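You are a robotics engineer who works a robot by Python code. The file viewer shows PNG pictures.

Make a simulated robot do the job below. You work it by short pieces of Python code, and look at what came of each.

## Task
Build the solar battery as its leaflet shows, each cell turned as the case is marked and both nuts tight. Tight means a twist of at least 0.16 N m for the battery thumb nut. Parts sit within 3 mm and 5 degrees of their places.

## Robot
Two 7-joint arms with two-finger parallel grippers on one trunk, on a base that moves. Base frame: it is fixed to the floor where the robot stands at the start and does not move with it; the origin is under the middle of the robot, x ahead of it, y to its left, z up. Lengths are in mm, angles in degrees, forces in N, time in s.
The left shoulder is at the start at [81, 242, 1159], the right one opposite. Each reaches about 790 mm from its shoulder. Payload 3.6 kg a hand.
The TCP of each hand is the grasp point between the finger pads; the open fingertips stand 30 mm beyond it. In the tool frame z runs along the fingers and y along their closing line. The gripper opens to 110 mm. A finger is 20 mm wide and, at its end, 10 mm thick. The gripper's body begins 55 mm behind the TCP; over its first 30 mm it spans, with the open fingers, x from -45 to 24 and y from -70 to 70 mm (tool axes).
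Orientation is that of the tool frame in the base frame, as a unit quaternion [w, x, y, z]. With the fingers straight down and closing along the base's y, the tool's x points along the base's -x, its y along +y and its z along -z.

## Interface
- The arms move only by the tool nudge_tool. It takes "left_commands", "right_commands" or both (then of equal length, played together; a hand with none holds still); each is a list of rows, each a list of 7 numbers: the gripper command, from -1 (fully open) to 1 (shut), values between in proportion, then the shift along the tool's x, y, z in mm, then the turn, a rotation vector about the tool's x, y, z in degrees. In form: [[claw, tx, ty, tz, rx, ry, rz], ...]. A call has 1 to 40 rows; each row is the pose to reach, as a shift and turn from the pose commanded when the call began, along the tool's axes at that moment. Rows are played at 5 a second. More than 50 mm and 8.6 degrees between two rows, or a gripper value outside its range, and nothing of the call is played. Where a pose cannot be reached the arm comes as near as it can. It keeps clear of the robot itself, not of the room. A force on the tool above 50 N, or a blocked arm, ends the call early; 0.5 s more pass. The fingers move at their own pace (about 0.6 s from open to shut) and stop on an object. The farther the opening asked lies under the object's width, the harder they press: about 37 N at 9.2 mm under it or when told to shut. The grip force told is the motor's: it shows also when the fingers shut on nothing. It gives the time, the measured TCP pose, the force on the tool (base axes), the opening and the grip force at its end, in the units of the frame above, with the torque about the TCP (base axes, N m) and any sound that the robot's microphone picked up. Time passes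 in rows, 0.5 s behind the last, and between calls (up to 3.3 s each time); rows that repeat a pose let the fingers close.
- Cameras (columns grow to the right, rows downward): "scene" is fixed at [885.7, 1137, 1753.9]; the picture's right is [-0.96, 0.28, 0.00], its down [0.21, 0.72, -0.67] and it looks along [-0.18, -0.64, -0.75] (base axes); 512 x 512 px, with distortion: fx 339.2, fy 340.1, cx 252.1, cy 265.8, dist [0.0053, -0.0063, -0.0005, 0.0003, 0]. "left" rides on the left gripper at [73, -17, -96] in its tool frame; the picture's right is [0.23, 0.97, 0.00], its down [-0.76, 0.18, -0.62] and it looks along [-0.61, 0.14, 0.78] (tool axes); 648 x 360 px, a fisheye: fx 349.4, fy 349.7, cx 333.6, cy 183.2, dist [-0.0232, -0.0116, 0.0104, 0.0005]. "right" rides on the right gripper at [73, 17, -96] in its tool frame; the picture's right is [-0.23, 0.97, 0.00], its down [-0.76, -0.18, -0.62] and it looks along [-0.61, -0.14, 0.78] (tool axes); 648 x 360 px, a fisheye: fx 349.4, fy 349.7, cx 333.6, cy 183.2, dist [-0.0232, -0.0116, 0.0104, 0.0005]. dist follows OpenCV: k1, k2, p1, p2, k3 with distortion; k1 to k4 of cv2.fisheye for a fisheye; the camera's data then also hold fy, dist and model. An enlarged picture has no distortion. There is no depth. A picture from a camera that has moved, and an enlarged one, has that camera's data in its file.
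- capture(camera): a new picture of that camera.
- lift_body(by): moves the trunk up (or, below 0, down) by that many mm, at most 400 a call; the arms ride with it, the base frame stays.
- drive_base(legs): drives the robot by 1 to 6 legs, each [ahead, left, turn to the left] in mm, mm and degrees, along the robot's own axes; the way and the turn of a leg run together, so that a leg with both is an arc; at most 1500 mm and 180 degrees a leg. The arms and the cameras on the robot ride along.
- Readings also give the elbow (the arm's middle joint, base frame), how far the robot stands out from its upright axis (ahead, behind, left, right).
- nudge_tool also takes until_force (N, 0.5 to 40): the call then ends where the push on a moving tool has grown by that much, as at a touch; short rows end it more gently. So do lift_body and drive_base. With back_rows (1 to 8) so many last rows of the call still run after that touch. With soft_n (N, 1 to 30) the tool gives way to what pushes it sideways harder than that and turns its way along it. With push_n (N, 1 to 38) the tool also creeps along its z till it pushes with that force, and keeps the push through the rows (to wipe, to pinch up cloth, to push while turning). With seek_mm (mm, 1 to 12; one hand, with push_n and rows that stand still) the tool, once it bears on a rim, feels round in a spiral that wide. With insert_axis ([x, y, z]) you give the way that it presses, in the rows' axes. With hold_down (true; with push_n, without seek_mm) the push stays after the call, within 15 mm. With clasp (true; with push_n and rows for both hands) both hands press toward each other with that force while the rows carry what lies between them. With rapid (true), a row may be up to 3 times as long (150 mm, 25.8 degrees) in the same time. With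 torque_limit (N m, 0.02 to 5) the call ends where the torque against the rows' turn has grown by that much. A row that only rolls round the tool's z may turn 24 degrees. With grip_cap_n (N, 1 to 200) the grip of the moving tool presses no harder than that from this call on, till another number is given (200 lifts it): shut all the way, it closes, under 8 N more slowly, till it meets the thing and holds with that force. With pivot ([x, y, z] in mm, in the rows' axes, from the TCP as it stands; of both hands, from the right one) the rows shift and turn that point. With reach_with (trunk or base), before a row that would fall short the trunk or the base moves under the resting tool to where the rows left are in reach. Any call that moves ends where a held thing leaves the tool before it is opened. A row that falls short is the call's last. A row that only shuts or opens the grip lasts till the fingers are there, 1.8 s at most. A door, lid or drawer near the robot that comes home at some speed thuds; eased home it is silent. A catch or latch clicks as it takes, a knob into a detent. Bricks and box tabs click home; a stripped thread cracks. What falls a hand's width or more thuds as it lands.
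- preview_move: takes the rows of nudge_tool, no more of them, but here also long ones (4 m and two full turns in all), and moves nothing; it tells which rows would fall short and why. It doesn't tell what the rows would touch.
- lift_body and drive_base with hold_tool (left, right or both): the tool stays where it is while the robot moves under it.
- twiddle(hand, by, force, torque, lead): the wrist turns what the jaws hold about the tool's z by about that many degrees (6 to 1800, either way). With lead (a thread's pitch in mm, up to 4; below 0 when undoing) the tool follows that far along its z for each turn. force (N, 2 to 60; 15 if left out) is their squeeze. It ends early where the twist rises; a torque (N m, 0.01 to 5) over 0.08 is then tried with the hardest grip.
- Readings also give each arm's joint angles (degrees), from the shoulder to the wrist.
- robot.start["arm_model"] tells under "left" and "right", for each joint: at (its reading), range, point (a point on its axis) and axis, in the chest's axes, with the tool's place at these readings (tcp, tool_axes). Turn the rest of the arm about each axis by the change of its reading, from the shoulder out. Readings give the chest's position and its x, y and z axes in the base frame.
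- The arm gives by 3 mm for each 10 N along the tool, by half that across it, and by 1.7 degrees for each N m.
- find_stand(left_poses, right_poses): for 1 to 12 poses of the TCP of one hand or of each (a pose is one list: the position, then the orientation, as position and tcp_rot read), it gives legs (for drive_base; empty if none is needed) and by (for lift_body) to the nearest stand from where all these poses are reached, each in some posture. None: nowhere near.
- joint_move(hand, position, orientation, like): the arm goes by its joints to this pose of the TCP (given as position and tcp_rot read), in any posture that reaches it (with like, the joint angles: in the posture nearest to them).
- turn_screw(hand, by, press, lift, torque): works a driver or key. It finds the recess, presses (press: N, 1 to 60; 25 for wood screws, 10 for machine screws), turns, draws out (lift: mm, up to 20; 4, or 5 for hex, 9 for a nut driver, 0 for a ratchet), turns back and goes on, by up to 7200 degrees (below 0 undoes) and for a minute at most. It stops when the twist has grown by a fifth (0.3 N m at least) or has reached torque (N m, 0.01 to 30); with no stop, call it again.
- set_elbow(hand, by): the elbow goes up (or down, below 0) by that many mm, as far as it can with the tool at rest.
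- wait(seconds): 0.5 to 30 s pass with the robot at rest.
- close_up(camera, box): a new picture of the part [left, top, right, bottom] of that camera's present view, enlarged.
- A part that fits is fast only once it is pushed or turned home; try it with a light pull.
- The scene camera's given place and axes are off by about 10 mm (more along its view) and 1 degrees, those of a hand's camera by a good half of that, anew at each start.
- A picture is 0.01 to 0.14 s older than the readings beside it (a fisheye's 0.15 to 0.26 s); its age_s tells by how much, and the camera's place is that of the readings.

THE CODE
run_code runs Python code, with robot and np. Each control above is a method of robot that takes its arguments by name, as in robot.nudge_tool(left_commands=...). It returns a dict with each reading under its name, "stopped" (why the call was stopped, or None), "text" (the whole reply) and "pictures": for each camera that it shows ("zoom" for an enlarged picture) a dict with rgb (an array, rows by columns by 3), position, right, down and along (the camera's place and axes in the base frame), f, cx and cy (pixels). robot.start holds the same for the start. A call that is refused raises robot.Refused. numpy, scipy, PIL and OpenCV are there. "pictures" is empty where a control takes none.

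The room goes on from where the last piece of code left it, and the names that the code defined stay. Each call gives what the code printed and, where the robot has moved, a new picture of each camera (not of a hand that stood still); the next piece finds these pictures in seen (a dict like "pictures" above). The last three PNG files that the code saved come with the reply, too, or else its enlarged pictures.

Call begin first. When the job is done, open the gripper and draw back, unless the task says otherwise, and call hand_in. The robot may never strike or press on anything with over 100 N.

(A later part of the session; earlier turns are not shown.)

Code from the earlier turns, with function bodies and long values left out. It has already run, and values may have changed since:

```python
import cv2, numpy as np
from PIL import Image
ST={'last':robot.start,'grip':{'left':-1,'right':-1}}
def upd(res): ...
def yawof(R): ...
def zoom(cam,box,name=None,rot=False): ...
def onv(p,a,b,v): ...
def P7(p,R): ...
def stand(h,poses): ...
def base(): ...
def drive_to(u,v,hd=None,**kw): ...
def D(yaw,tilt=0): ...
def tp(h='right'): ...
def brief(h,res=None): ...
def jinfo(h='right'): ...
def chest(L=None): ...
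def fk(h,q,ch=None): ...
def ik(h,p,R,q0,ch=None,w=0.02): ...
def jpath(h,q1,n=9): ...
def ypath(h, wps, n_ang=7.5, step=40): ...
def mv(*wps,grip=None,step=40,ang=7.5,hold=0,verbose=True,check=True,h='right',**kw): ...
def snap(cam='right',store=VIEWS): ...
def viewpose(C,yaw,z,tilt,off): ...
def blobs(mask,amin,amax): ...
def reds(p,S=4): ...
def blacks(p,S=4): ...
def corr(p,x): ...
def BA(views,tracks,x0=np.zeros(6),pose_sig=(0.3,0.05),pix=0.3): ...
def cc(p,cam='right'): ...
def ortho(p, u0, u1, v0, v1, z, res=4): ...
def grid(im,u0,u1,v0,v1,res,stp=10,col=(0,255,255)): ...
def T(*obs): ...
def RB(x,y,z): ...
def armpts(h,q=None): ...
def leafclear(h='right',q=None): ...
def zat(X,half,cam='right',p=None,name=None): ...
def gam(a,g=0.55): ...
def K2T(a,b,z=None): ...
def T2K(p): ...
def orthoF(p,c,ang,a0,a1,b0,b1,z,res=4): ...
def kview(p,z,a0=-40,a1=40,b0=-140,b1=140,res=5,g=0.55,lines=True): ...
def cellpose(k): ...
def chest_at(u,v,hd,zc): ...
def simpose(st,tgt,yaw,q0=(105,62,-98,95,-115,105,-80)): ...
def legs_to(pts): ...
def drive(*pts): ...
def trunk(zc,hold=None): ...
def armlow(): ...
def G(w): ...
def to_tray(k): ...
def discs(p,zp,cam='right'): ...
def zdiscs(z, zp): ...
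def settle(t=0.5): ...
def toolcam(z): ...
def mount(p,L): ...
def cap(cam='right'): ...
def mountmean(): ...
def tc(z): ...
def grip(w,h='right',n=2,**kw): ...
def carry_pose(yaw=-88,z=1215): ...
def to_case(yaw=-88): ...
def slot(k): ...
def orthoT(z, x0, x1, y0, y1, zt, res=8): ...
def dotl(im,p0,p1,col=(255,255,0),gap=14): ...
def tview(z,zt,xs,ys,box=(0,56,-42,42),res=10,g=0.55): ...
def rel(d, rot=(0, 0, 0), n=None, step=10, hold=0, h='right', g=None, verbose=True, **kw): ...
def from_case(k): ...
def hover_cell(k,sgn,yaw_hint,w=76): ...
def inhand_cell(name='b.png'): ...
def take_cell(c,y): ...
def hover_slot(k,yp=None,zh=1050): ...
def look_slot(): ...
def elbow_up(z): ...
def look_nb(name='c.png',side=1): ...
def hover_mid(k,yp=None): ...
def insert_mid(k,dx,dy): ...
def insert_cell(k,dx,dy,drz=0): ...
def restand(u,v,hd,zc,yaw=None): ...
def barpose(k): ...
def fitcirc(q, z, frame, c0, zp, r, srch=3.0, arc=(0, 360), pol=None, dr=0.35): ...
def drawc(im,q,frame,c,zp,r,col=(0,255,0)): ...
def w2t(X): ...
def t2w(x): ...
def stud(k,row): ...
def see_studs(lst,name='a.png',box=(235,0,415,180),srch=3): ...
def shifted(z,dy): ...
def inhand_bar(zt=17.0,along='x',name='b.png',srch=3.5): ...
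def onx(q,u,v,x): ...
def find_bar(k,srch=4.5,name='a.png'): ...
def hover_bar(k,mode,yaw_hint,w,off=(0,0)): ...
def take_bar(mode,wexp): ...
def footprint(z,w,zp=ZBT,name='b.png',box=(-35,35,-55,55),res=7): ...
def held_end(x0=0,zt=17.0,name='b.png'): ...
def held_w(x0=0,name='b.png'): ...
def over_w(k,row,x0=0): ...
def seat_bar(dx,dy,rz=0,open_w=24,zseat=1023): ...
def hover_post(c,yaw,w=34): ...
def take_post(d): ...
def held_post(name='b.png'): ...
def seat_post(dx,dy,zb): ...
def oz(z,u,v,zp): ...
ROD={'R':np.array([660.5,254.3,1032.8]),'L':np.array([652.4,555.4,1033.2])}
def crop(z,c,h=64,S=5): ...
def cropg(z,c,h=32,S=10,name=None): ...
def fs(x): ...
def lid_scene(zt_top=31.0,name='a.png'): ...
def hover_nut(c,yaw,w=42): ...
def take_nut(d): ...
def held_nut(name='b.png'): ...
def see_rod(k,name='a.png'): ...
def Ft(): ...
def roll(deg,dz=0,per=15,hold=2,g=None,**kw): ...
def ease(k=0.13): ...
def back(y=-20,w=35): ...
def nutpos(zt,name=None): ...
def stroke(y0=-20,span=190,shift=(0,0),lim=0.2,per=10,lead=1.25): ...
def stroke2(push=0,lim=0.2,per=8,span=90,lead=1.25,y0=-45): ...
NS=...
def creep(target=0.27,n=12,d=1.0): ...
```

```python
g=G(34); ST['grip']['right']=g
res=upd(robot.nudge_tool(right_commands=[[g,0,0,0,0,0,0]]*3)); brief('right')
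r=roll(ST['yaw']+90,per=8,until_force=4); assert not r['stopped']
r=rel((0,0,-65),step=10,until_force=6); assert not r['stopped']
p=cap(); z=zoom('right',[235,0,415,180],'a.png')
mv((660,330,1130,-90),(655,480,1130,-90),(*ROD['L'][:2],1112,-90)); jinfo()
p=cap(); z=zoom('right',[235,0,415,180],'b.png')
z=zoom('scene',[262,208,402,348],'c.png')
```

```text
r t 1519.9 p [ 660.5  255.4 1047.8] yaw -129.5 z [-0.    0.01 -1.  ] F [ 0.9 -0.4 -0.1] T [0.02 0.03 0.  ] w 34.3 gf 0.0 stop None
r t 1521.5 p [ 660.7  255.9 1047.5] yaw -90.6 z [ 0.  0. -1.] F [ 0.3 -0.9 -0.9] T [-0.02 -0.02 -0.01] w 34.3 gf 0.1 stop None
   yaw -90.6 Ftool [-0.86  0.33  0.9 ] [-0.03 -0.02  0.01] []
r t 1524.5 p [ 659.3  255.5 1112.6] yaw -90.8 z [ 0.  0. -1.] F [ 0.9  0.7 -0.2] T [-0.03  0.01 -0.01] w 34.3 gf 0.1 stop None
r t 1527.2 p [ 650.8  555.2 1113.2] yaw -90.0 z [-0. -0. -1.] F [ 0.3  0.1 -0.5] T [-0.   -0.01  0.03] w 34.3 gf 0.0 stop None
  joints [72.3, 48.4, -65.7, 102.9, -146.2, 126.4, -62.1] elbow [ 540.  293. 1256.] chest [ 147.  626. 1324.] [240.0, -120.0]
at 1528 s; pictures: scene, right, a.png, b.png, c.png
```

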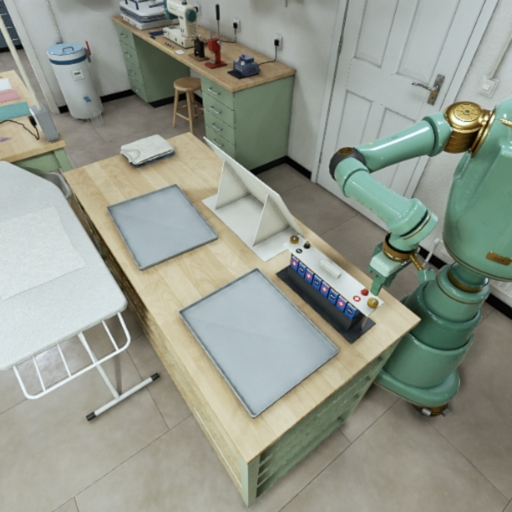

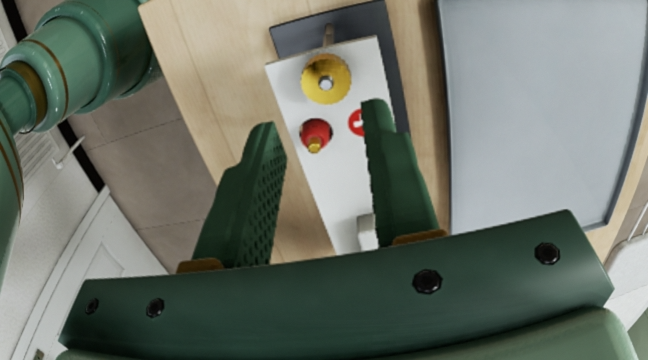

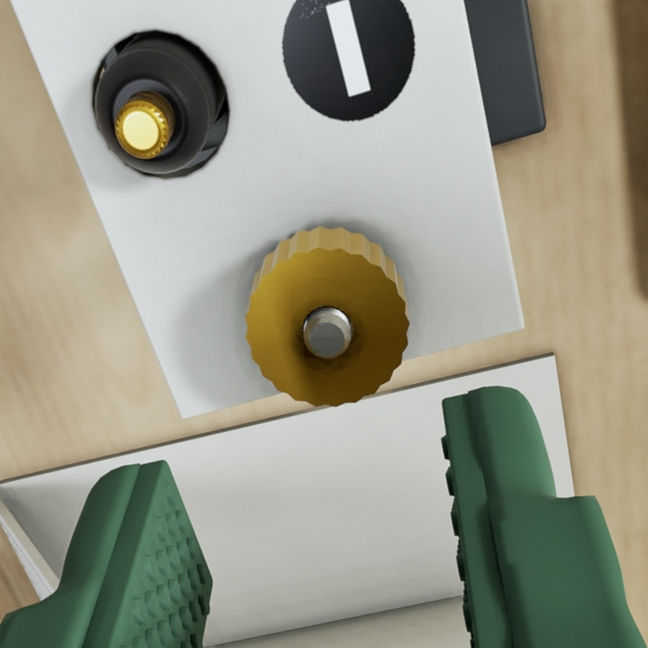

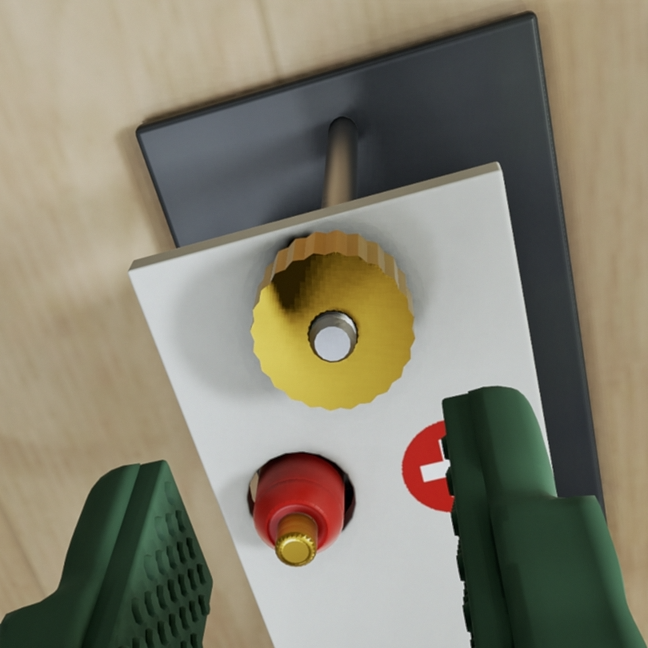

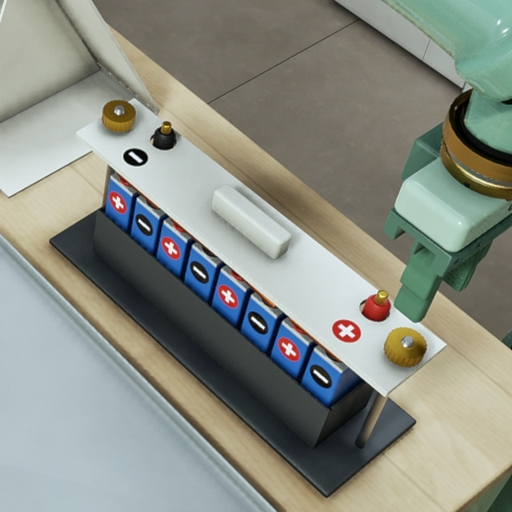

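```python
c=see_rod('L')
z0=tp()[0][2]
r=rel((c[0]+1.0,c[1]+0.4,z0-1070),step=8,until_force=5); assert not r['stopped']
r=rel((0,0,tp()[0][2]-1047.5),step=2,until_force=3); assert not r['stopped']
settle(); z=zoom('right',[245,50,425,230],'b.png')
```

```text
r t 1528.2 p [ 650.8  555.5 1113.2] yaw -90.0 z [-0. -0. -1.] F [ 0.9 -0.5  0.3] T [ 0.03 -0.    0.01] w 34.3 gf 0.1 stop None
rod [-0.51  0.67] 3.0 13.369862022611008 model [-0.01  1.69 80.2 ]
r t 1530.3 p [ 652.3  555.1 1069.3] yaw -90.0 z [-0. -0. -1.] F [ 0.5 -0.1  0.3] T [0.01 0.04 0.01] w 34.3 gf 0.1 stop None
r t 1533.0 p [ 651.4  553.8 1047.7] yaw -90.0 z [-0. -0. -1.] F [ 0.6  0.1 -0.1] T [ 0.02 -0.04  0.02] w 34.3 gf 0.0 stop None
at 1534 s; pictures: scene, right, a.png, b.png
```

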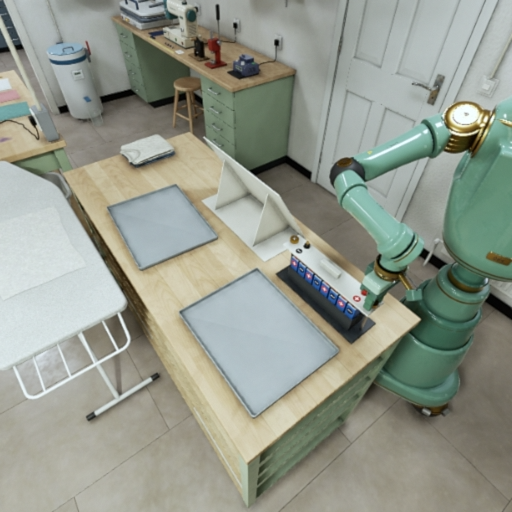

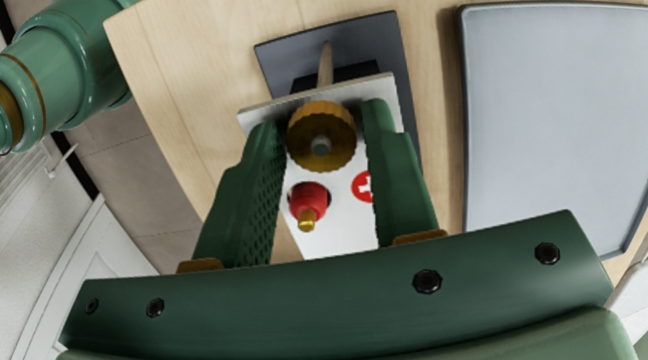

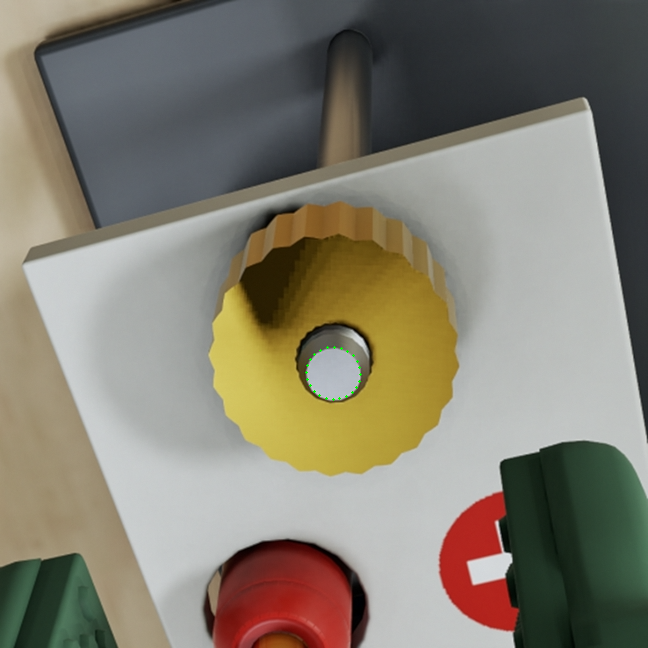

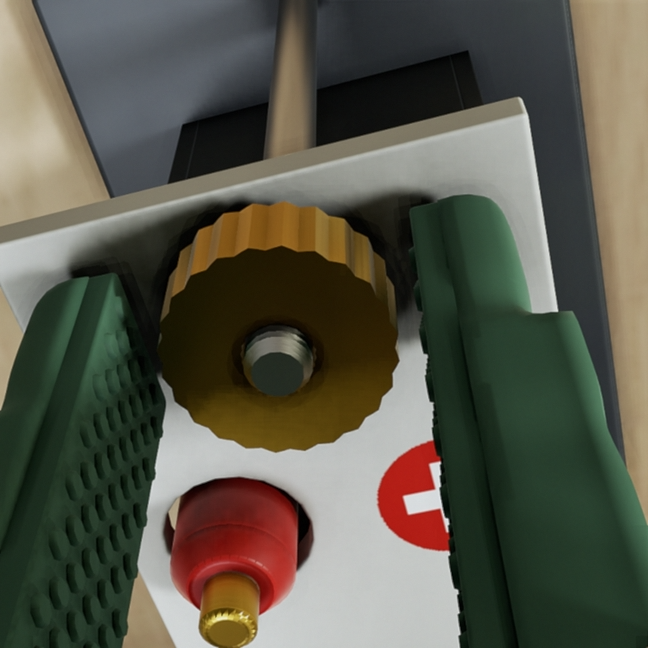

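```python
grip(15,n=4); settle(); print(Ft())
creep(0.25,n=10,d=0.6)
```

```text
r t 1534.7 p [ 651.9  554.  1048. ] yaw -90.0 z [-0. -0. -1.] F [-0.9  0.1  0.1] T [0.02 0.05 0.01] w 26.6 gf 37.0 stop None
(array([ 0.2 , -0.57, -0.8 ]), array([ 0.01, -0.02, -0.01]))
0 yaw -89.9 j7 -58.9 [-0.4 -2.5  0. ] [-0.24 -0.27 -0.25] 26.6 None
at 1538 s; pictures: scene, right
```

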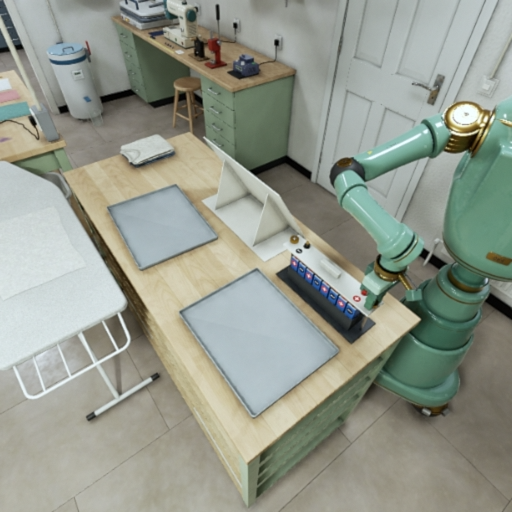

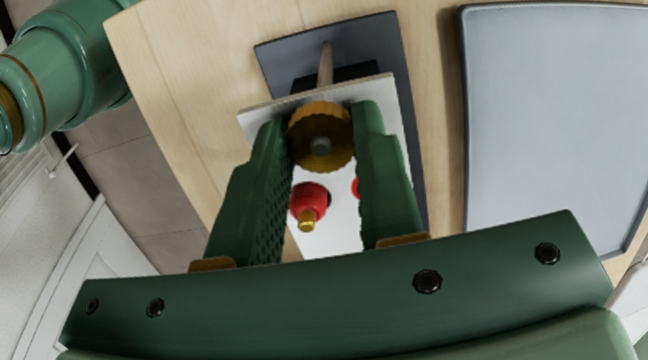

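```python
g=G(34); ST['grip']['right']=g
res=upd(robot.nudge_tool(right_commands=[[g,0,0,0,0,0,0]]*3)); brief('right')
r=rel((0,0,-70),step=10,until_force=6); assert not r['stopped']
mv((652,555,1150,-90),(600,470,1150,-70),grip=-1.0); jinfo(); print(leafclear())
p=cap(); Image.fromarray(cv2.resize(p['rgb'],None,fx=2,fy=2,interpolation=cv2.INTER_CUBIC)).save('a.png')
```

```text
r t 1538.5 p [ 652.5  555.1 1046.8] yaw -90.5 z [-0.01 -0.   -1.  ] F [ 0.3 -0.   0.4] T [-0.01 -0.01  0.05] w 33.6 gf 0.1 stop None
r t 1541.8 p [ 652.7  554.9 1117.4] yaw -90.5 z [-0.01 -0.   -1.  ] F [-1.5  0.   0.5] T [-0.02 -0.02 -0.01] w 33.6 gf 0.1 stop None
r t 1543.0 p [ 598.9  469.  1150. ] yaw -69.8 z [ 0.  0. -1.] F [0.3 0.1 0.2] T [ 0.02 -0.02  0.  ] w 110.3 gf 0.0 stop None
  joints [76.1, 68.2, -66.6, 121.2, -134.6, 123.7, -79.3] elbow [ 489.  204. 1294.] chest [ 148.  626. 1323.] [270.0, -100.0]
(140, 137)
at 1543 s; pictures: scene, right, a.png
```

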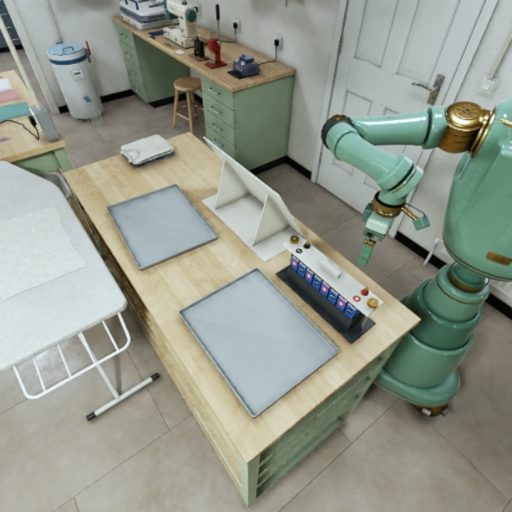

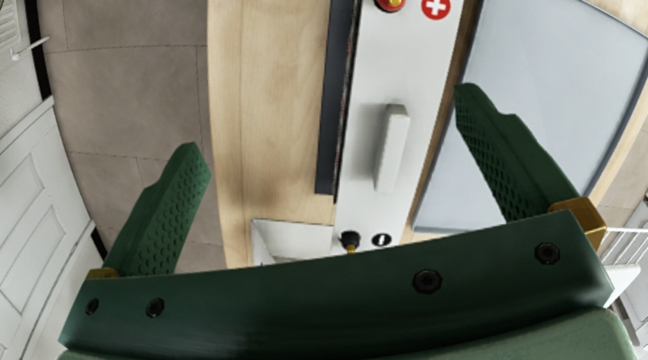

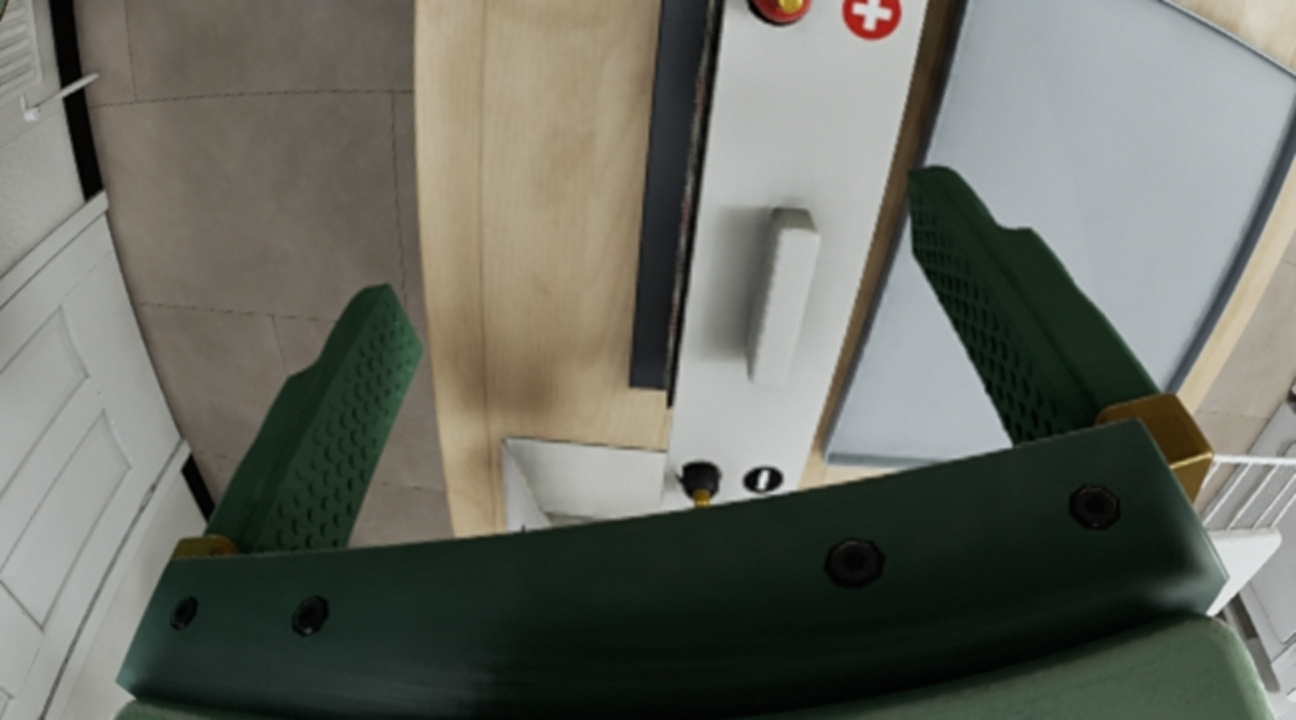

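```python
res=upd(robot.drive_base(legs=[[-120.,0.,0.]])); brief('right'); jinfo(); print(base(), leafclear())
for w in [(520,415,1040,-15,20),(520,415,1060,-20,15)]:
    try:
        mv(w,until_force=8); break
    except RuntimeError as e: print(e)
jinfo(); print(leafclear())
p=cap(); Image.fromarray(cv2.resize(p['rgb'][::-1,::-1],None,fx=2,fy=2,interpolation=cv2.INTER_CUBIC)).save('a.png')
```

```text
r t 1544.8 p [ 489.7  425.5 1148.8] yaw -69.9 z [ 0. -0. -1.] F [ 0.1 -0.3 -0.3] T [-0.01  0.04 -0.05] w 110.3 gf 0.0 stop None
  joints [76.1, 68.1, -66.7, 121.4, -134.9, 123.7, -79.0] elbow [ 381.  157. 1293.] chest [  40.  583. 1324.] None
(np.float64(21.323585201850396), np.float64(575.5146867927346), 22.5) (172, 137)
r t 1549.8 p [ 518.5  413.9 1040.1] yaw -14.8 z [ 0.33 -0.09 -0.94] F [ 0.2 -0.2 -0.7] T [-0.02  0.02  0.  ] w 110.3 gf 0.0 stop None
  joints [70.3, 68.5, -85.1, 124.5, -157.0, 100.2, -114.2] elbow [ 376.  157. 1271.] chest [  38.  581. 1323.] [290.0, -70.0]
(138, 115)
at 1550 s; pictures: scene, right, left, a.png
```

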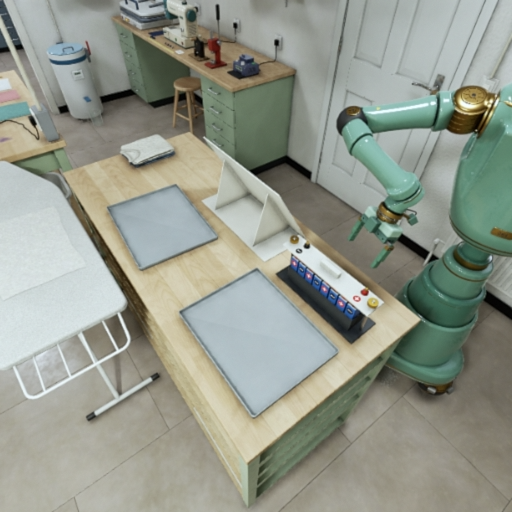

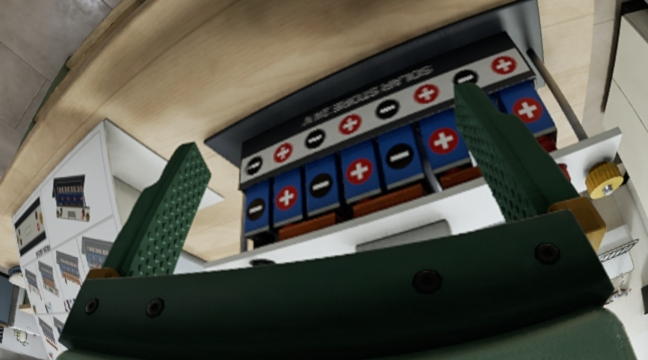

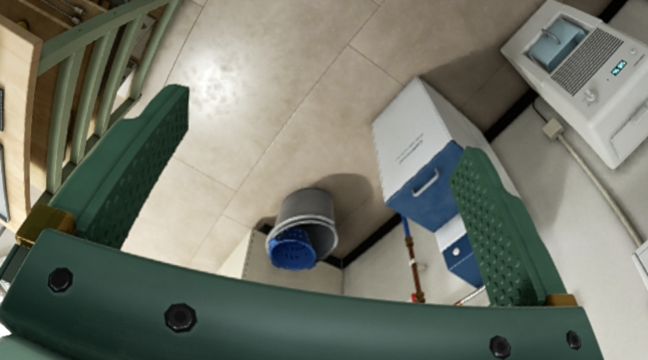

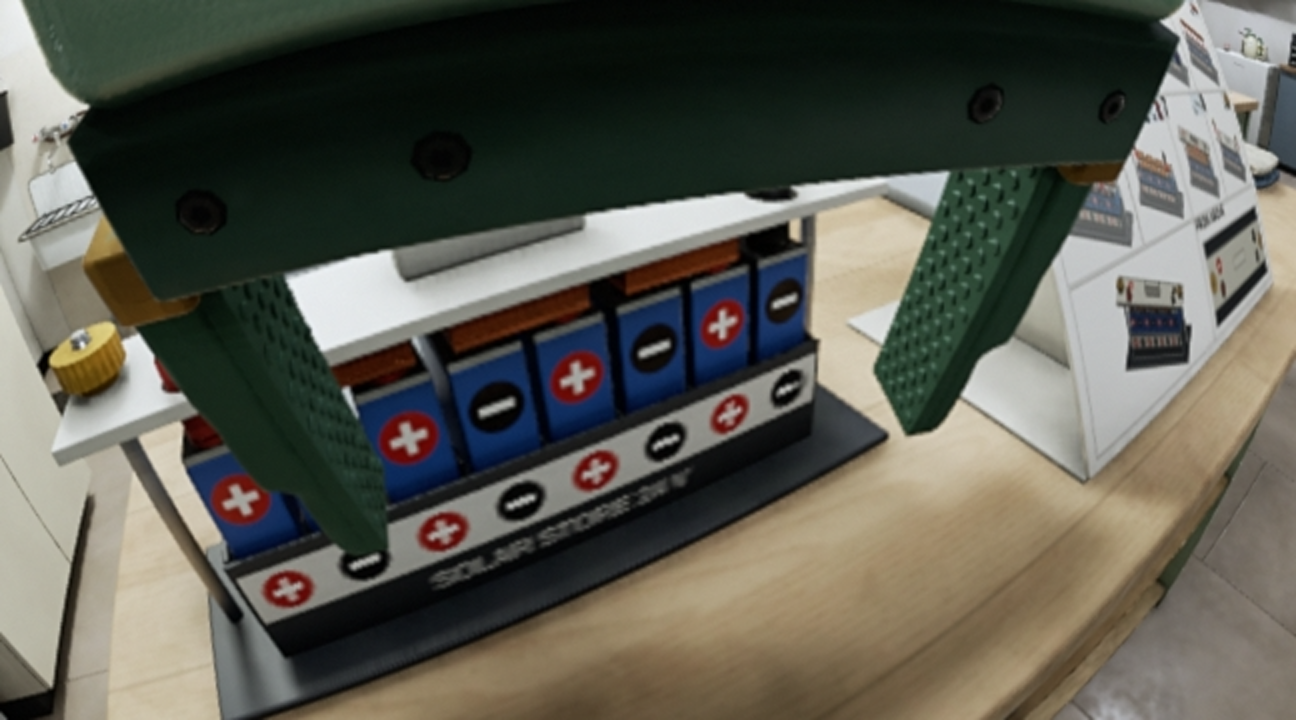

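```python
z=zoom('right',[215,60,645,300],'a.png',rot=True)
mv((480,430,1130,-15,10),until_force=8); jinfo(); print(leafclear())
p=cap(); z=zoom('right',[180,20,620,300],'b.png',rot=True)
z=zoom('scene',[262,208,402,348],'c.png')
```

```text
r t 1554.8 p [ 480.3  432.1 1129.4] yaw -15.2 z [ 0.17 -0.04 -0.98] F [ 0.9 -0.8 -0.7] T [ 0.02 -0.01 -0.03] w 110.3 gf 0.0 stop None
  joints [82.1, 68.8, -78.7, 129.6, -141.0, 116.2, -121.8] elbow [ 380.  159. 1302.] chest [  38.  581. 1323.] [310.0, -50.0]
(179, 146)
at 1555 s; pictures: scene, right, a.png, b.png, c.png
```

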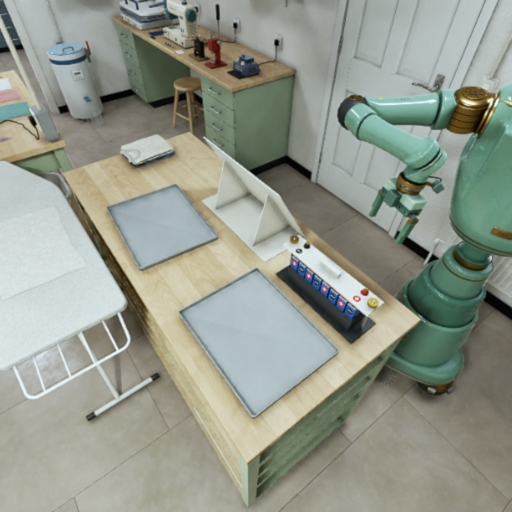

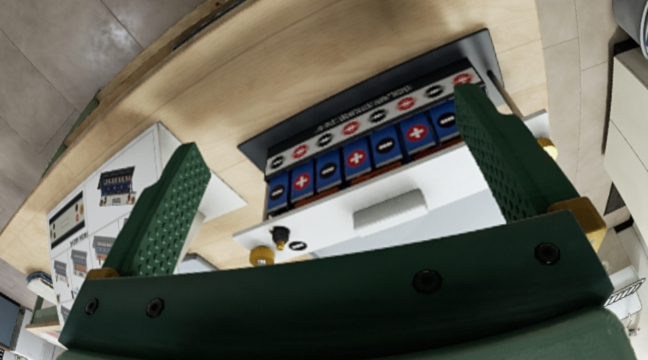

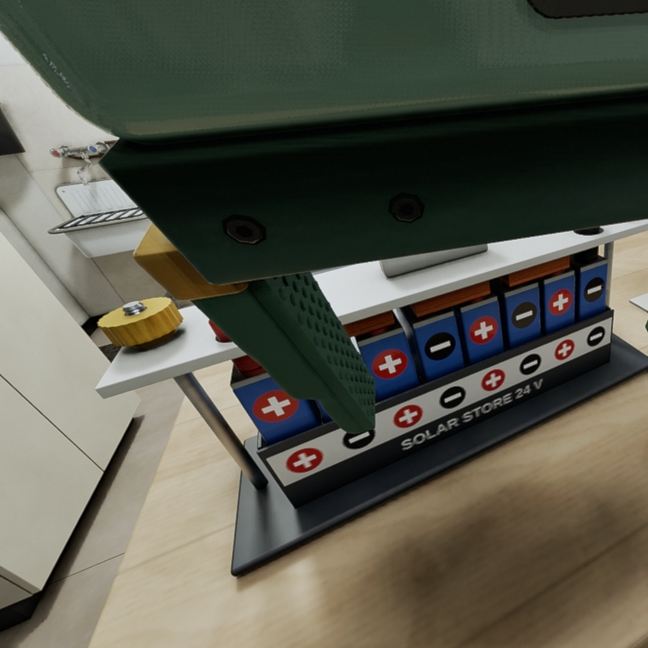

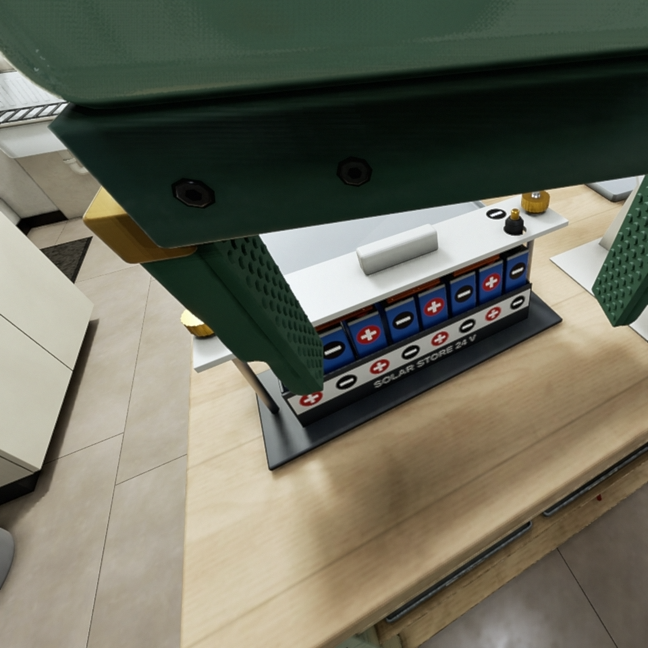

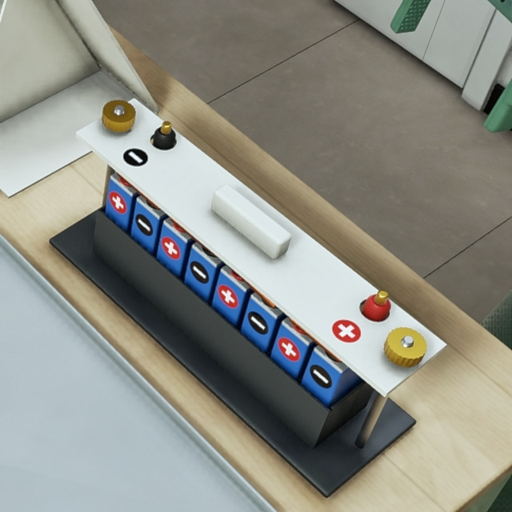

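Request:
hand_in()

```text
Handed in.
```

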